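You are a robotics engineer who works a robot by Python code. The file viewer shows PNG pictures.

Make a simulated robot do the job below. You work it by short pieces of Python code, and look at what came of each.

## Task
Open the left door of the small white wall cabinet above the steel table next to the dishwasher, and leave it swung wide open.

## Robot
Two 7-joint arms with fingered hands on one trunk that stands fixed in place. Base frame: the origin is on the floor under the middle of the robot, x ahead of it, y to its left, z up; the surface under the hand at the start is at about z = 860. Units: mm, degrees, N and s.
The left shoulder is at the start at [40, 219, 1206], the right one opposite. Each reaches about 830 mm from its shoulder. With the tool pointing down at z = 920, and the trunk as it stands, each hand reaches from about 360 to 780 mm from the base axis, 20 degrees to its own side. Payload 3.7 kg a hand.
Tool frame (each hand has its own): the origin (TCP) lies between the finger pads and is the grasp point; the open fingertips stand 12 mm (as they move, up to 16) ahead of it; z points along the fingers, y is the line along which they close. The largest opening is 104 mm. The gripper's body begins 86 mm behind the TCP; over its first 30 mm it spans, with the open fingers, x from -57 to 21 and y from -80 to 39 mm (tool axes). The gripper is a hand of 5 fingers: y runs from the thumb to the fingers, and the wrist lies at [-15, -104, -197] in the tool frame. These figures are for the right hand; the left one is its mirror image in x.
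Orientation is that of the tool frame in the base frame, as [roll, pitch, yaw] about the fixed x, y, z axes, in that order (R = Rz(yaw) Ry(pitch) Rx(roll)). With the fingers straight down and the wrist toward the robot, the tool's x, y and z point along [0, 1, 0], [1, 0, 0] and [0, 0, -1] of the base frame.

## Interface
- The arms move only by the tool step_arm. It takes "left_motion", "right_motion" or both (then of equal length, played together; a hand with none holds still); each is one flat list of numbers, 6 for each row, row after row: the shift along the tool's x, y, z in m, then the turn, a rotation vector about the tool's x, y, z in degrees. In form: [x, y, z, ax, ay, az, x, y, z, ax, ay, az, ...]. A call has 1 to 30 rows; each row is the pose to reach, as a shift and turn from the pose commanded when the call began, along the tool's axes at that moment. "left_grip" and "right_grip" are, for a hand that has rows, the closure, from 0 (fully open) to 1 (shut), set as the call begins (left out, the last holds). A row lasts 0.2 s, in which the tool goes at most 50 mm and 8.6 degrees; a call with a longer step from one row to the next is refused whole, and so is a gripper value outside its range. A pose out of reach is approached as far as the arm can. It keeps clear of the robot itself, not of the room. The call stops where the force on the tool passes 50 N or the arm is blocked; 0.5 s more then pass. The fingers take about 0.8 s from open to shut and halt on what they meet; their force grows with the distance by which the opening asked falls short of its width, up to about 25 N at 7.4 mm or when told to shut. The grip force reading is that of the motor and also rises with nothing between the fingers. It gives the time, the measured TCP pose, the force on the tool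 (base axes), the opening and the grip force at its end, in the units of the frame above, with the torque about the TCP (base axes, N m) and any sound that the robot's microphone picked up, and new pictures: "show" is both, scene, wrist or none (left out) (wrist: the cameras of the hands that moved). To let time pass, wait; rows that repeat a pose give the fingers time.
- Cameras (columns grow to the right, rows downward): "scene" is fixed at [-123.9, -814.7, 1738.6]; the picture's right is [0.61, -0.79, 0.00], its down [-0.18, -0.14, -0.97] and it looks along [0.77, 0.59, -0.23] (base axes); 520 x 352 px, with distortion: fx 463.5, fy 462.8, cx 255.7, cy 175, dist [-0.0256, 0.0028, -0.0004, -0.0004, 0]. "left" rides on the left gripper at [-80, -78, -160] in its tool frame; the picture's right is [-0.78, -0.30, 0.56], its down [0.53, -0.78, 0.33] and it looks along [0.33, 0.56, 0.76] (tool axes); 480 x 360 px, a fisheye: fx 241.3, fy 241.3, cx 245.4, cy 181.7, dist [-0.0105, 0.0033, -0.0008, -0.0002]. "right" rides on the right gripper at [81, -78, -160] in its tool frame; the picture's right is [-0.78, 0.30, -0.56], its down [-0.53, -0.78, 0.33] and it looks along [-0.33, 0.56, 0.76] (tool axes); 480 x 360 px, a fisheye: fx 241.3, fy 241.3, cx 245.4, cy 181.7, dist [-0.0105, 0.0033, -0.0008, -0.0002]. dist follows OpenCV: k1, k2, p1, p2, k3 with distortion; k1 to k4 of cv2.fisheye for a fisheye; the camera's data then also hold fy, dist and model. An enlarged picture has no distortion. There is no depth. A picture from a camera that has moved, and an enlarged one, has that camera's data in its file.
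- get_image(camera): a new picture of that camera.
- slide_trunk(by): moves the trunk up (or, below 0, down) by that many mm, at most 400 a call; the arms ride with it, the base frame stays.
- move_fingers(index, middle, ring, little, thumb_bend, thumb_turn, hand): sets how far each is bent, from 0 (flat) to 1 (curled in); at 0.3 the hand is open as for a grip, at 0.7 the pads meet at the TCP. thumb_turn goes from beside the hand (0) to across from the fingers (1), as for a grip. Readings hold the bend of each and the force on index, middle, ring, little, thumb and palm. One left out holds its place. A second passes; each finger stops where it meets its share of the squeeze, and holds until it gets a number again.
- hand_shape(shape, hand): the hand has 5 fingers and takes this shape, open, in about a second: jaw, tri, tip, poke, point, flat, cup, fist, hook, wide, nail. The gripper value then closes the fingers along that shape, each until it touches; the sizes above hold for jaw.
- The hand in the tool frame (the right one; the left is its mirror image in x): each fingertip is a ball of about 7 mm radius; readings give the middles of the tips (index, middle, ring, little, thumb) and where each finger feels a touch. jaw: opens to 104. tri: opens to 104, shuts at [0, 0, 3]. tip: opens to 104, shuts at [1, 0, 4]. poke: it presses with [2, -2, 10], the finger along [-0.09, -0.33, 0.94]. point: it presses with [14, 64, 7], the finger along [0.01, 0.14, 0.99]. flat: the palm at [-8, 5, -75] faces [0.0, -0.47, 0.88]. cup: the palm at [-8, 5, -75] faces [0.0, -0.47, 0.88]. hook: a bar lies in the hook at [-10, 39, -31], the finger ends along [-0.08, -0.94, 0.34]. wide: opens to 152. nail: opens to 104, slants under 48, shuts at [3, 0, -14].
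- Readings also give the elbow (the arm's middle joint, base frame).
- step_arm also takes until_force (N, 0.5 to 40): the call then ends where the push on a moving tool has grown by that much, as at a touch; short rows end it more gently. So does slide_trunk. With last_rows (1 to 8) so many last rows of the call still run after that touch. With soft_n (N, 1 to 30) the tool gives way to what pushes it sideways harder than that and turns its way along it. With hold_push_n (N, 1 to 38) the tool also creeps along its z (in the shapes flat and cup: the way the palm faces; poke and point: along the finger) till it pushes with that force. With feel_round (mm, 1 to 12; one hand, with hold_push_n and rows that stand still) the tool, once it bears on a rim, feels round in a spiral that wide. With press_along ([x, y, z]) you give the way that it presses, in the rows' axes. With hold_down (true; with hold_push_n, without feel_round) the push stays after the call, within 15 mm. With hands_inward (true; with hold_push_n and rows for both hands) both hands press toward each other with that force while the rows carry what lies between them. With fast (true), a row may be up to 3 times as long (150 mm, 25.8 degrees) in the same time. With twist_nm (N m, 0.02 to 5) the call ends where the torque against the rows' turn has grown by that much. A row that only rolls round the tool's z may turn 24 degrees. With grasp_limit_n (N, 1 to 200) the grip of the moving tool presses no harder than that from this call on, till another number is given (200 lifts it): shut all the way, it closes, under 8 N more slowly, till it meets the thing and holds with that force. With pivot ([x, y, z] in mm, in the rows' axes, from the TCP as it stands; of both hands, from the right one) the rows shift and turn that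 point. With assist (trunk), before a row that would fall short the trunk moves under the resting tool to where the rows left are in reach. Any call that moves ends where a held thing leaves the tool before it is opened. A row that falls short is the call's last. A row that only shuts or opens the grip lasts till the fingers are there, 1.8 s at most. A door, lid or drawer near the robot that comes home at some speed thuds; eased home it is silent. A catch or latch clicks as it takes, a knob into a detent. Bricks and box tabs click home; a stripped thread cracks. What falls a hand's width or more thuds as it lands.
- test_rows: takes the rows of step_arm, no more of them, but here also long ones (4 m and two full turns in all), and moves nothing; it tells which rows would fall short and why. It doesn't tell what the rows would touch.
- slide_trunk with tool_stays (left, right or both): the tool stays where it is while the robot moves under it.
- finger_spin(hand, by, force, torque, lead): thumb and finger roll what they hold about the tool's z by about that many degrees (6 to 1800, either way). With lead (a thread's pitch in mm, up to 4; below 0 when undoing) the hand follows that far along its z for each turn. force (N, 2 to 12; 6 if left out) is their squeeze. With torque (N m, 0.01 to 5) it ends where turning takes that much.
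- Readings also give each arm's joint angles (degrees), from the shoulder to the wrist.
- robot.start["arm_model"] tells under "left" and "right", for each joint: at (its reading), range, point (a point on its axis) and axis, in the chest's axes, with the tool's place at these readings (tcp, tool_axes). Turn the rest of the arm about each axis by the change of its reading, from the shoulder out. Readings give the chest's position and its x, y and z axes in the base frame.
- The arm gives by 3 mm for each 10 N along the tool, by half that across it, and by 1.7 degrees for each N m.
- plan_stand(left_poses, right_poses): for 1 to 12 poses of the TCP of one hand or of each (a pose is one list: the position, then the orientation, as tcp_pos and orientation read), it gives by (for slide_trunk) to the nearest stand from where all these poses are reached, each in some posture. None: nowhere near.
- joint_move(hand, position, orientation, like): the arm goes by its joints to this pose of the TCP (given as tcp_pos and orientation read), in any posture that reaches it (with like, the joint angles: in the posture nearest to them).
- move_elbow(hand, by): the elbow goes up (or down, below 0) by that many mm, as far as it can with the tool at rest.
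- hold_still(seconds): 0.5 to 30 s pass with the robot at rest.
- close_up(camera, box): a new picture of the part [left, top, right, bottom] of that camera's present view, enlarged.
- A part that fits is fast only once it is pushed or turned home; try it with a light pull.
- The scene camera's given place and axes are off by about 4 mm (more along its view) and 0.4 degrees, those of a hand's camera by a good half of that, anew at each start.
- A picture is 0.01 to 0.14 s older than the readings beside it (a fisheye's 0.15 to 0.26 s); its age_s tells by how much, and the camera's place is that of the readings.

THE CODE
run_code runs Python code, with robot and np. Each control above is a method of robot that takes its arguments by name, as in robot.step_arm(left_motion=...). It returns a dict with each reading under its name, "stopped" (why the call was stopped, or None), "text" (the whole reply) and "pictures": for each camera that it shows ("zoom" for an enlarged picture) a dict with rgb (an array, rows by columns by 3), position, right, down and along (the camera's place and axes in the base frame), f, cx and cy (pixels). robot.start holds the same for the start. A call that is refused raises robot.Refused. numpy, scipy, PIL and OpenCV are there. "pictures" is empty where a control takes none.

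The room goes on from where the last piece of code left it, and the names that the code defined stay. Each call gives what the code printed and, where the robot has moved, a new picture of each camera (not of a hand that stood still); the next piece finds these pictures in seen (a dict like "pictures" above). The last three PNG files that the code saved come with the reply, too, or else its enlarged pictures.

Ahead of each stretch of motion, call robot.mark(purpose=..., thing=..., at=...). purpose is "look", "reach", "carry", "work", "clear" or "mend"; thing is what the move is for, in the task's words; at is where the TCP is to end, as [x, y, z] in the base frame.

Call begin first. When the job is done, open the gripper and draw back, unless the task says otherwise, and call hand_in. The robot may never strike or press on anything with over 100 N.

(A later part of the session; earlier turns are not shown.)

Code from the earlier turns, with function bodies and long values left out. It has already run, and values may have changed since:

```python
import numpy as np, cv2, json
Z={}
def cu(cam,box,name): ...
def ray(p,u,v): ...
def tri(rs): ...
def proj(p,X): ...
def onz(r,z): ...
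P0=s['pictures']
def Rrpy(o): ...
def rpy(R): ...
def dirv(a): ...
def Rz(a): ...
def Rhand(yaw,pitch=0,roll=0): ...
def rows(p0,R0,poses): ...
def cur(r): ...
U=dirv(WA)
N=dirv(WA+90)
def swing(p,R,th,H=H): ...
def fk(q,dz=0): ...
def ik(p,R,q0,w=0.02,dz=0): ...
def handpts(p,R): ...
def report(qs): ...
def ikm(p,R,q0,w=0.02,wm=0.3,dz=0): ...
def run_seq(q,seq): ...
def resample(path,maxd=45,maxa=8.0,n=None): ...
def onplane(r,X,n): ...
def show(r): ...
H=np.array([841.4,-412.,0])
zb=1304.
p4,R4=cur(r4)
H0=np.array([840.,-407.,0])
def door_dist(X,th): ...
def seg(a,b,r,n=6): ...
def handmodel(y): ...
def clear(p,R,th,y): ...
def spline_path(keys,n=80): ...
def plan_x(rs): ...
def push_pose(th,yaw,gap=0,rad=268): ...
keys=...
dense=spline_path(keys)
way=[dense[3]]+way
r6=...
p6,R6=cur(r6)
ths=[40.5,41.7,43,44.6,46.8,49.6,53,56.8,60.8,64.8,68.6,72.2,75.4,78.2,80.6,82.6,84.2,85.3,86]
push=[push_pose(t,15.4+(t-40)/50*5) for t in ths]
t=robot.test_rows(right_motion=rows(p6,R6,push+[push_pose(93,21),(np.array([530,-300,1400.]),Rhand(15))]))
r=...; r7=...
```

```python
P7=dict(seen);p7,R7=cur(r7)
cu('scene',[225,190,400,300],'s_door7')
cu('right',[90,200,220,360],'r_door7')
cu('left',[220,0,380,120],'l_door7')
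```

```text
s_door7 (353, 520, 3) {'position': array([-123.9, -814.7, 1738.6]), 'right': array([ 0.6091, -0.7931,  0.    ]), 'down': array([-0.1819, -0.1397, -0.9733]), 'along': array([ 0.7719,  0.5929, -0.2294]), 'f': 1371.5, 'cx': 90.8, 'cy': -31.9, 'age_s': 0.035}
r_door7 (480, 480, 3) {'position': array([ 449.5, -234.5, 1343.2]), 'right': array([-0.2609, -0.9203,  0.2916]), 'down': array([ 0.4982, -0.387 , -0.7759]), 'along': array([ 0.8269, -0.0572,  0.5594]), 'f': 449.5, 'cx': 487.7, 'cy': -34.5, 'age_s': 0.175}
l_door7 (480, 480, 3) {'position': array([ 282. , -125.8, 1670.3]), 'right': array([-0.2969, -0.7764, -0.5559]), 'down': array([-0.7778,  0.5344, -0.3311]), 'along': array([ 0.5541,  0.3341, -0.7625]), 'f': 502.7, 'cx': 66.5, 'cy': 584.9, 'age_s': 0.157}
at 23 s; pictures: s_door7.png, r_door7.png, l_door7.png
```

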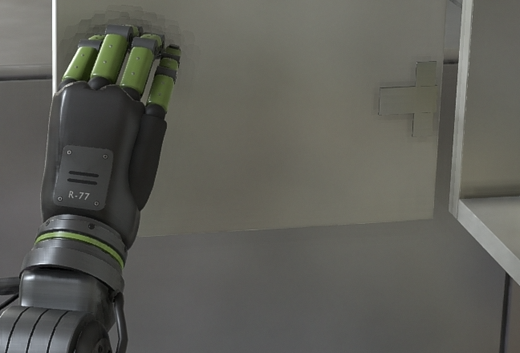

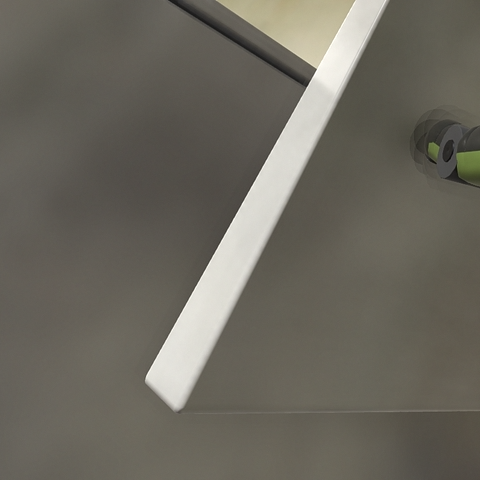

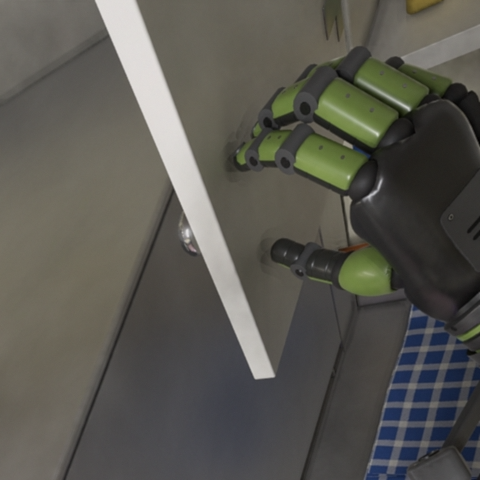

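```python
ci,e=tri([ray(Z['r_door7'],178,412),ray(Z['l_door7'],275,376)]);co,e2=tri([ray(Z['r_door7'],145,379),ray(Z['l_door7'],254,379)])
print(ci,e,co,e2)
def rc(X): return ((X-H0)@U).round(1),((X-H0)@N).round(1)
print('inner',rc(ci),'outer',rc(co))
a=onz(ray(Z['s_door7'],140,237),zb);b=onz(ray(Z['s_door7'],433,218),zb);print(a,b,rc(a),rc(b),'angle',224.5-np.degrees(np.arctan2(*(a-b)[[1,0]])))
print('angle by corner',224.5-np.degrees(np.arctan2(*(ci-b)[[1,0]])))
# dishwasher top edge as a line: planes from left (above) and right (below) cameras
def plane(r1,r2):
    n=np.cross(r1[1],r2[1]);n/=np.linalg.norm(n);return n,n@r1[0]
pl=[plane(ray(Z['l_door7'],172,190),ray(Z['l_door7'],66,478)),plane(ray(Z['r_door7'],172,0),ray(Z['r_door7'],308,87)),plane(ray(P0['scene'],143,216.3),ray(P0['scene'],366,207)),plane(ray(Z['r_corner'],3,175),ray(Z['r_corner'],237,270))]
for n_ in (200,300):
    A=np.array([p[0] for p in pl]+[N*10]);bb=np.array([p[1] for p in pl]+[10*(H0@N+n_)])
    X=np.linalg.lstsq(A,bb,rcond=None)[0];print('dw edge',X.round(),rc(X),(A@X-bb).round(1))
print('knob tip',rc(onz(ray(Z['l_door7'],180,236),1422)))
```

```text
[ 607.3 -215.4 1300.5] [1.2, 1.2] [ 619.1 -202.3 1300.6] [0.8, 0.8]
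inner (np.float64(-31.7), np.float64(299.8)) outer (np.float64(-14.1), np.float64(300.8))
[ 660.1 -259.3 1304. ] [ 827.8 -419.8 1304. ] (np.float64(-24.8), np.float64(231.4)) (np.float64(-17.7), np.float64(-0.6)) angle 88.24325578194072
angle by corner 87.33002834629374
dw edge [ 748. -217. 1402.] (np.float64(67.7), np.float64(200.0)) [ 2.8 -1.1  0.   3.4 -0. ]
dw edge [ 677. -147. 1402.] (np.float64(65.8), np.float64(300.0)) [ 3.  -1.3  0.2  3.5 -0. ]
knob tip (np.float64(19.3), np.float64(263.1))
at 23 s; pictures: none, as the robot has not moved
```

```python
push=[push_pose(t,20) for t in (86.8,87.8,88.8,89.7,90.4,90.9,91.1)]
robot.mark(purpose='work',thing='left cabinet door, pushed wide open',at=[float(v) for v in push[-1][0].round()])
r=robot.step_arm(right_motion=rows(p7,R7,push),until_force=4)
show(r);r8=r
cu('left',[220,0,380,120],'l_door8')
cu('right',[90,200,220,360],'r_door8')
```

```text
stopped None
time: 24.5
right_tcp_pos: [642.7, -238.7, 1420.6]
right_orientation: [89.7, 0.2, 110.0]
right_ft_force: [-1.1, 0.8, 0.2]
right_torque: [0.01, 0.03, 0.02]
right_grip_width: 60.1
right_gripper_force: 0.1
right_shape: jaw
right_bend: [0.47, 0.47, 0.47, 0.47, 0.47, 1.0]
right_finger forces: [0.0, 0.0, 0.1, 0.0, 0.0, 0.1]
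right_fingertips: [[6.2, 37.4, 4.3], [-11.0, 36.9, 3.8], [-28.6, 37.6, -0.6], [-41.8, 39.9, -12.3], [-0.1, -38.0, 3.1]]
right_joint angles: [59.9, 30.8, -13.5, 94.1, 40.4, -16.8, 6.9]
right_elbow: [286.5, -378.2, 1085.8]
right joints allow a turn about the tool's z of: [60.0, -10.0]
chest position: [2.0, -2.2, 1207.4]
l_door8 (480, 480, 3) {'position': array([ 282.1, -125.6, 1670.3]), 'right': array([-0.2969, -0.7766, -0.5557]), 'down': array([-0.7778,  0.5342, -0.3311]), 'along': array([ 0.554 ,  0.334 , -0.7626]), 'f': 502.7, 'cx': 66.5, 'cy': 584.9, 'age_s': 0.169}
r_door8 (480, 480, 3) {'position': array([ 466.1, -216.5, 1342.5]), 'right': array([-0.2619, -0.9183,  0.2967]), 'down': array([ 0.5002, -0.3921, -0.772 ]), 'along': array([ 0.8254, -0.0538,  0.562 ]), 'f': 449.5, 'cx': 487.7, 'cy': -34.5, 'age_s': 0.154}
at 24 s; pictures: scene, right, l_door8.png, r_door8.png
```

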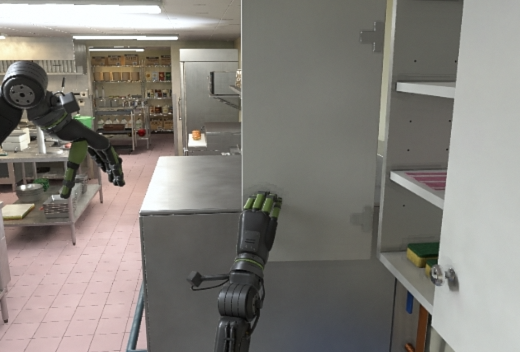

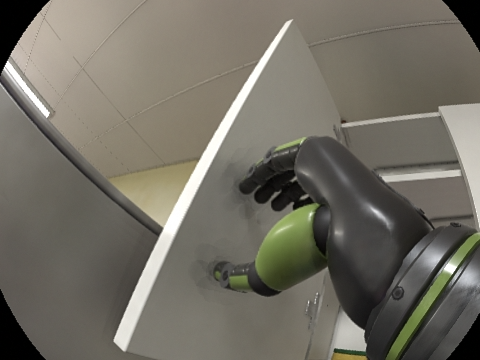

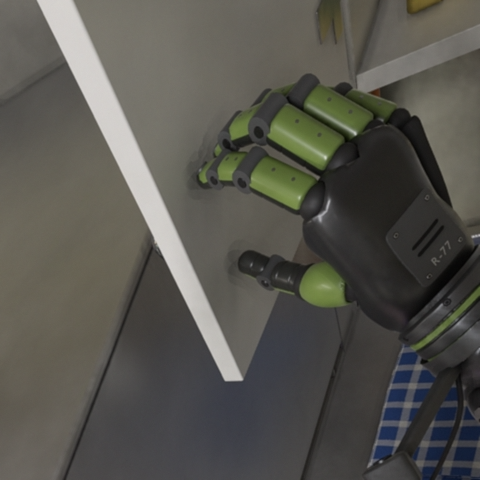

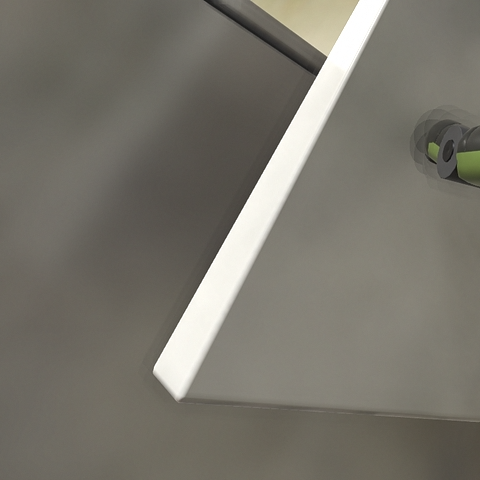

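```python
ci,e=tri([ray(Z['r_door8'],178,402),ray(Z['l_door8'],244,380)]);print(ci,e,rc(ci),'angle',224.5-np.degrees(np.arctan2(*(ci-b)[[1,0]])))
p8,R8=cur(r8)
end=np.array([510.,-320.,1385.])
path=[(p8+(end-p8)*t,R8) for t in (0.06,0.2,0.4,0.6,0.8,0.94,1.0)]
t=robot.test_rows(right_motion=rows(p8,R8,path));print(t['text'])
if 'every row is in reach' in t['text']:
    robot.mark(purpose='clear',thing='left cabinet door',at=[float(v) for v in end])
    r=robot.step_arm(right_motion=rows(p8,R8,path),right_grip=0.0)
    show(r)
    cu('left',[220,0,380,120],'l_door9')
```

```text
[ 625.3 -195.9 1300.9] [0.6, 0.6] (np.float64(-5.2), np.float64(301.1)) angle 92.37312799568045
every row is in reach
right fingertips at the last pose, as now bent (base frame): [[512.0, -312.0, 1422.0], [518.0, -328.0, 1422.0], [520.0, -346.0, 1423.0], [513.0, -363.0, 1425.0], [514.0, -318.0, 1347.0]]
stopped None
time: 26.3
right_tcp_pos: [509.6, -319.4, 1387.1]
right_orientation: [89.5, 0.3, 109.9]
right_ft_force: [1.1, -1.4, 0.8]
right_torque: [0.04, -0.03, 0.0]
right_grip_width: 101.9
right_gripper_force: 0.0
right_shape: jaw
right_bend: [0.31, 0.3, 0.3, 0.34, 0.3, 0.97]
right_finger forces: [0.1, 0.0, 0.1, 0.0, 0.0, 0.1]
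right_fingertips: [[5.8, 57.1, 2.5], [-11.2, 59.1, 3.5], [-27.9, 59.1, 0.4], [-42.1, 53.5, -16.4], [0.6, -60.3, 1.9]]
right_joint angles: [32.2, 50.0, 9.0, 118.5, 50.7, -17.6, 15.2]
right_elbow: [162.7, -464.1, 1048.4]
right joints allow a turn about the tool's z of: [140.0, -280.0]
chest position: [2.3, -2.1, 1208.4]
l_door9 (480, 480, 3) {'position': array([ 282.5, -125.5, 1670.3]), 'right': array([-0.297 , -0.7767, -0.5554]), 'down': array([-0.778 ,  0.5341, -0.331 ]), 'along': array([ 0.5537,  0.3338, -0.7629]), 'f': 502.7, 'cx': 66.5, 'cy': 584.9, 'age_s': 0.178}
at 26 s; pictures: scene, right, l_door9.png
```

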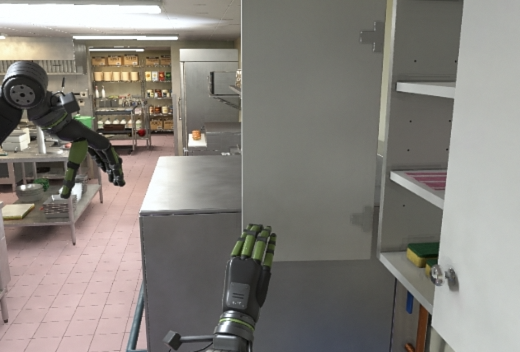

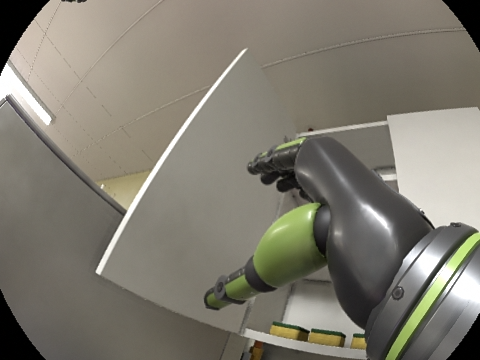

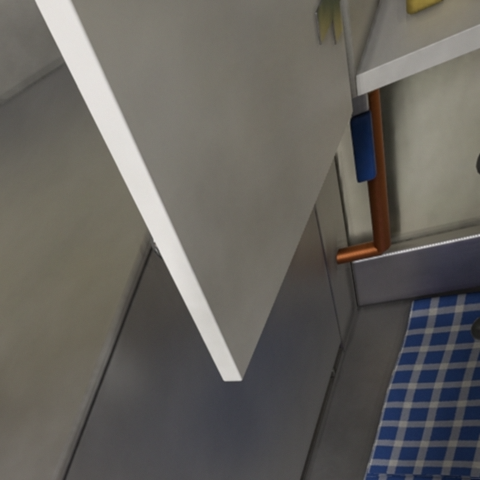

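Request:
hand_in()

```text
Handed in.
```

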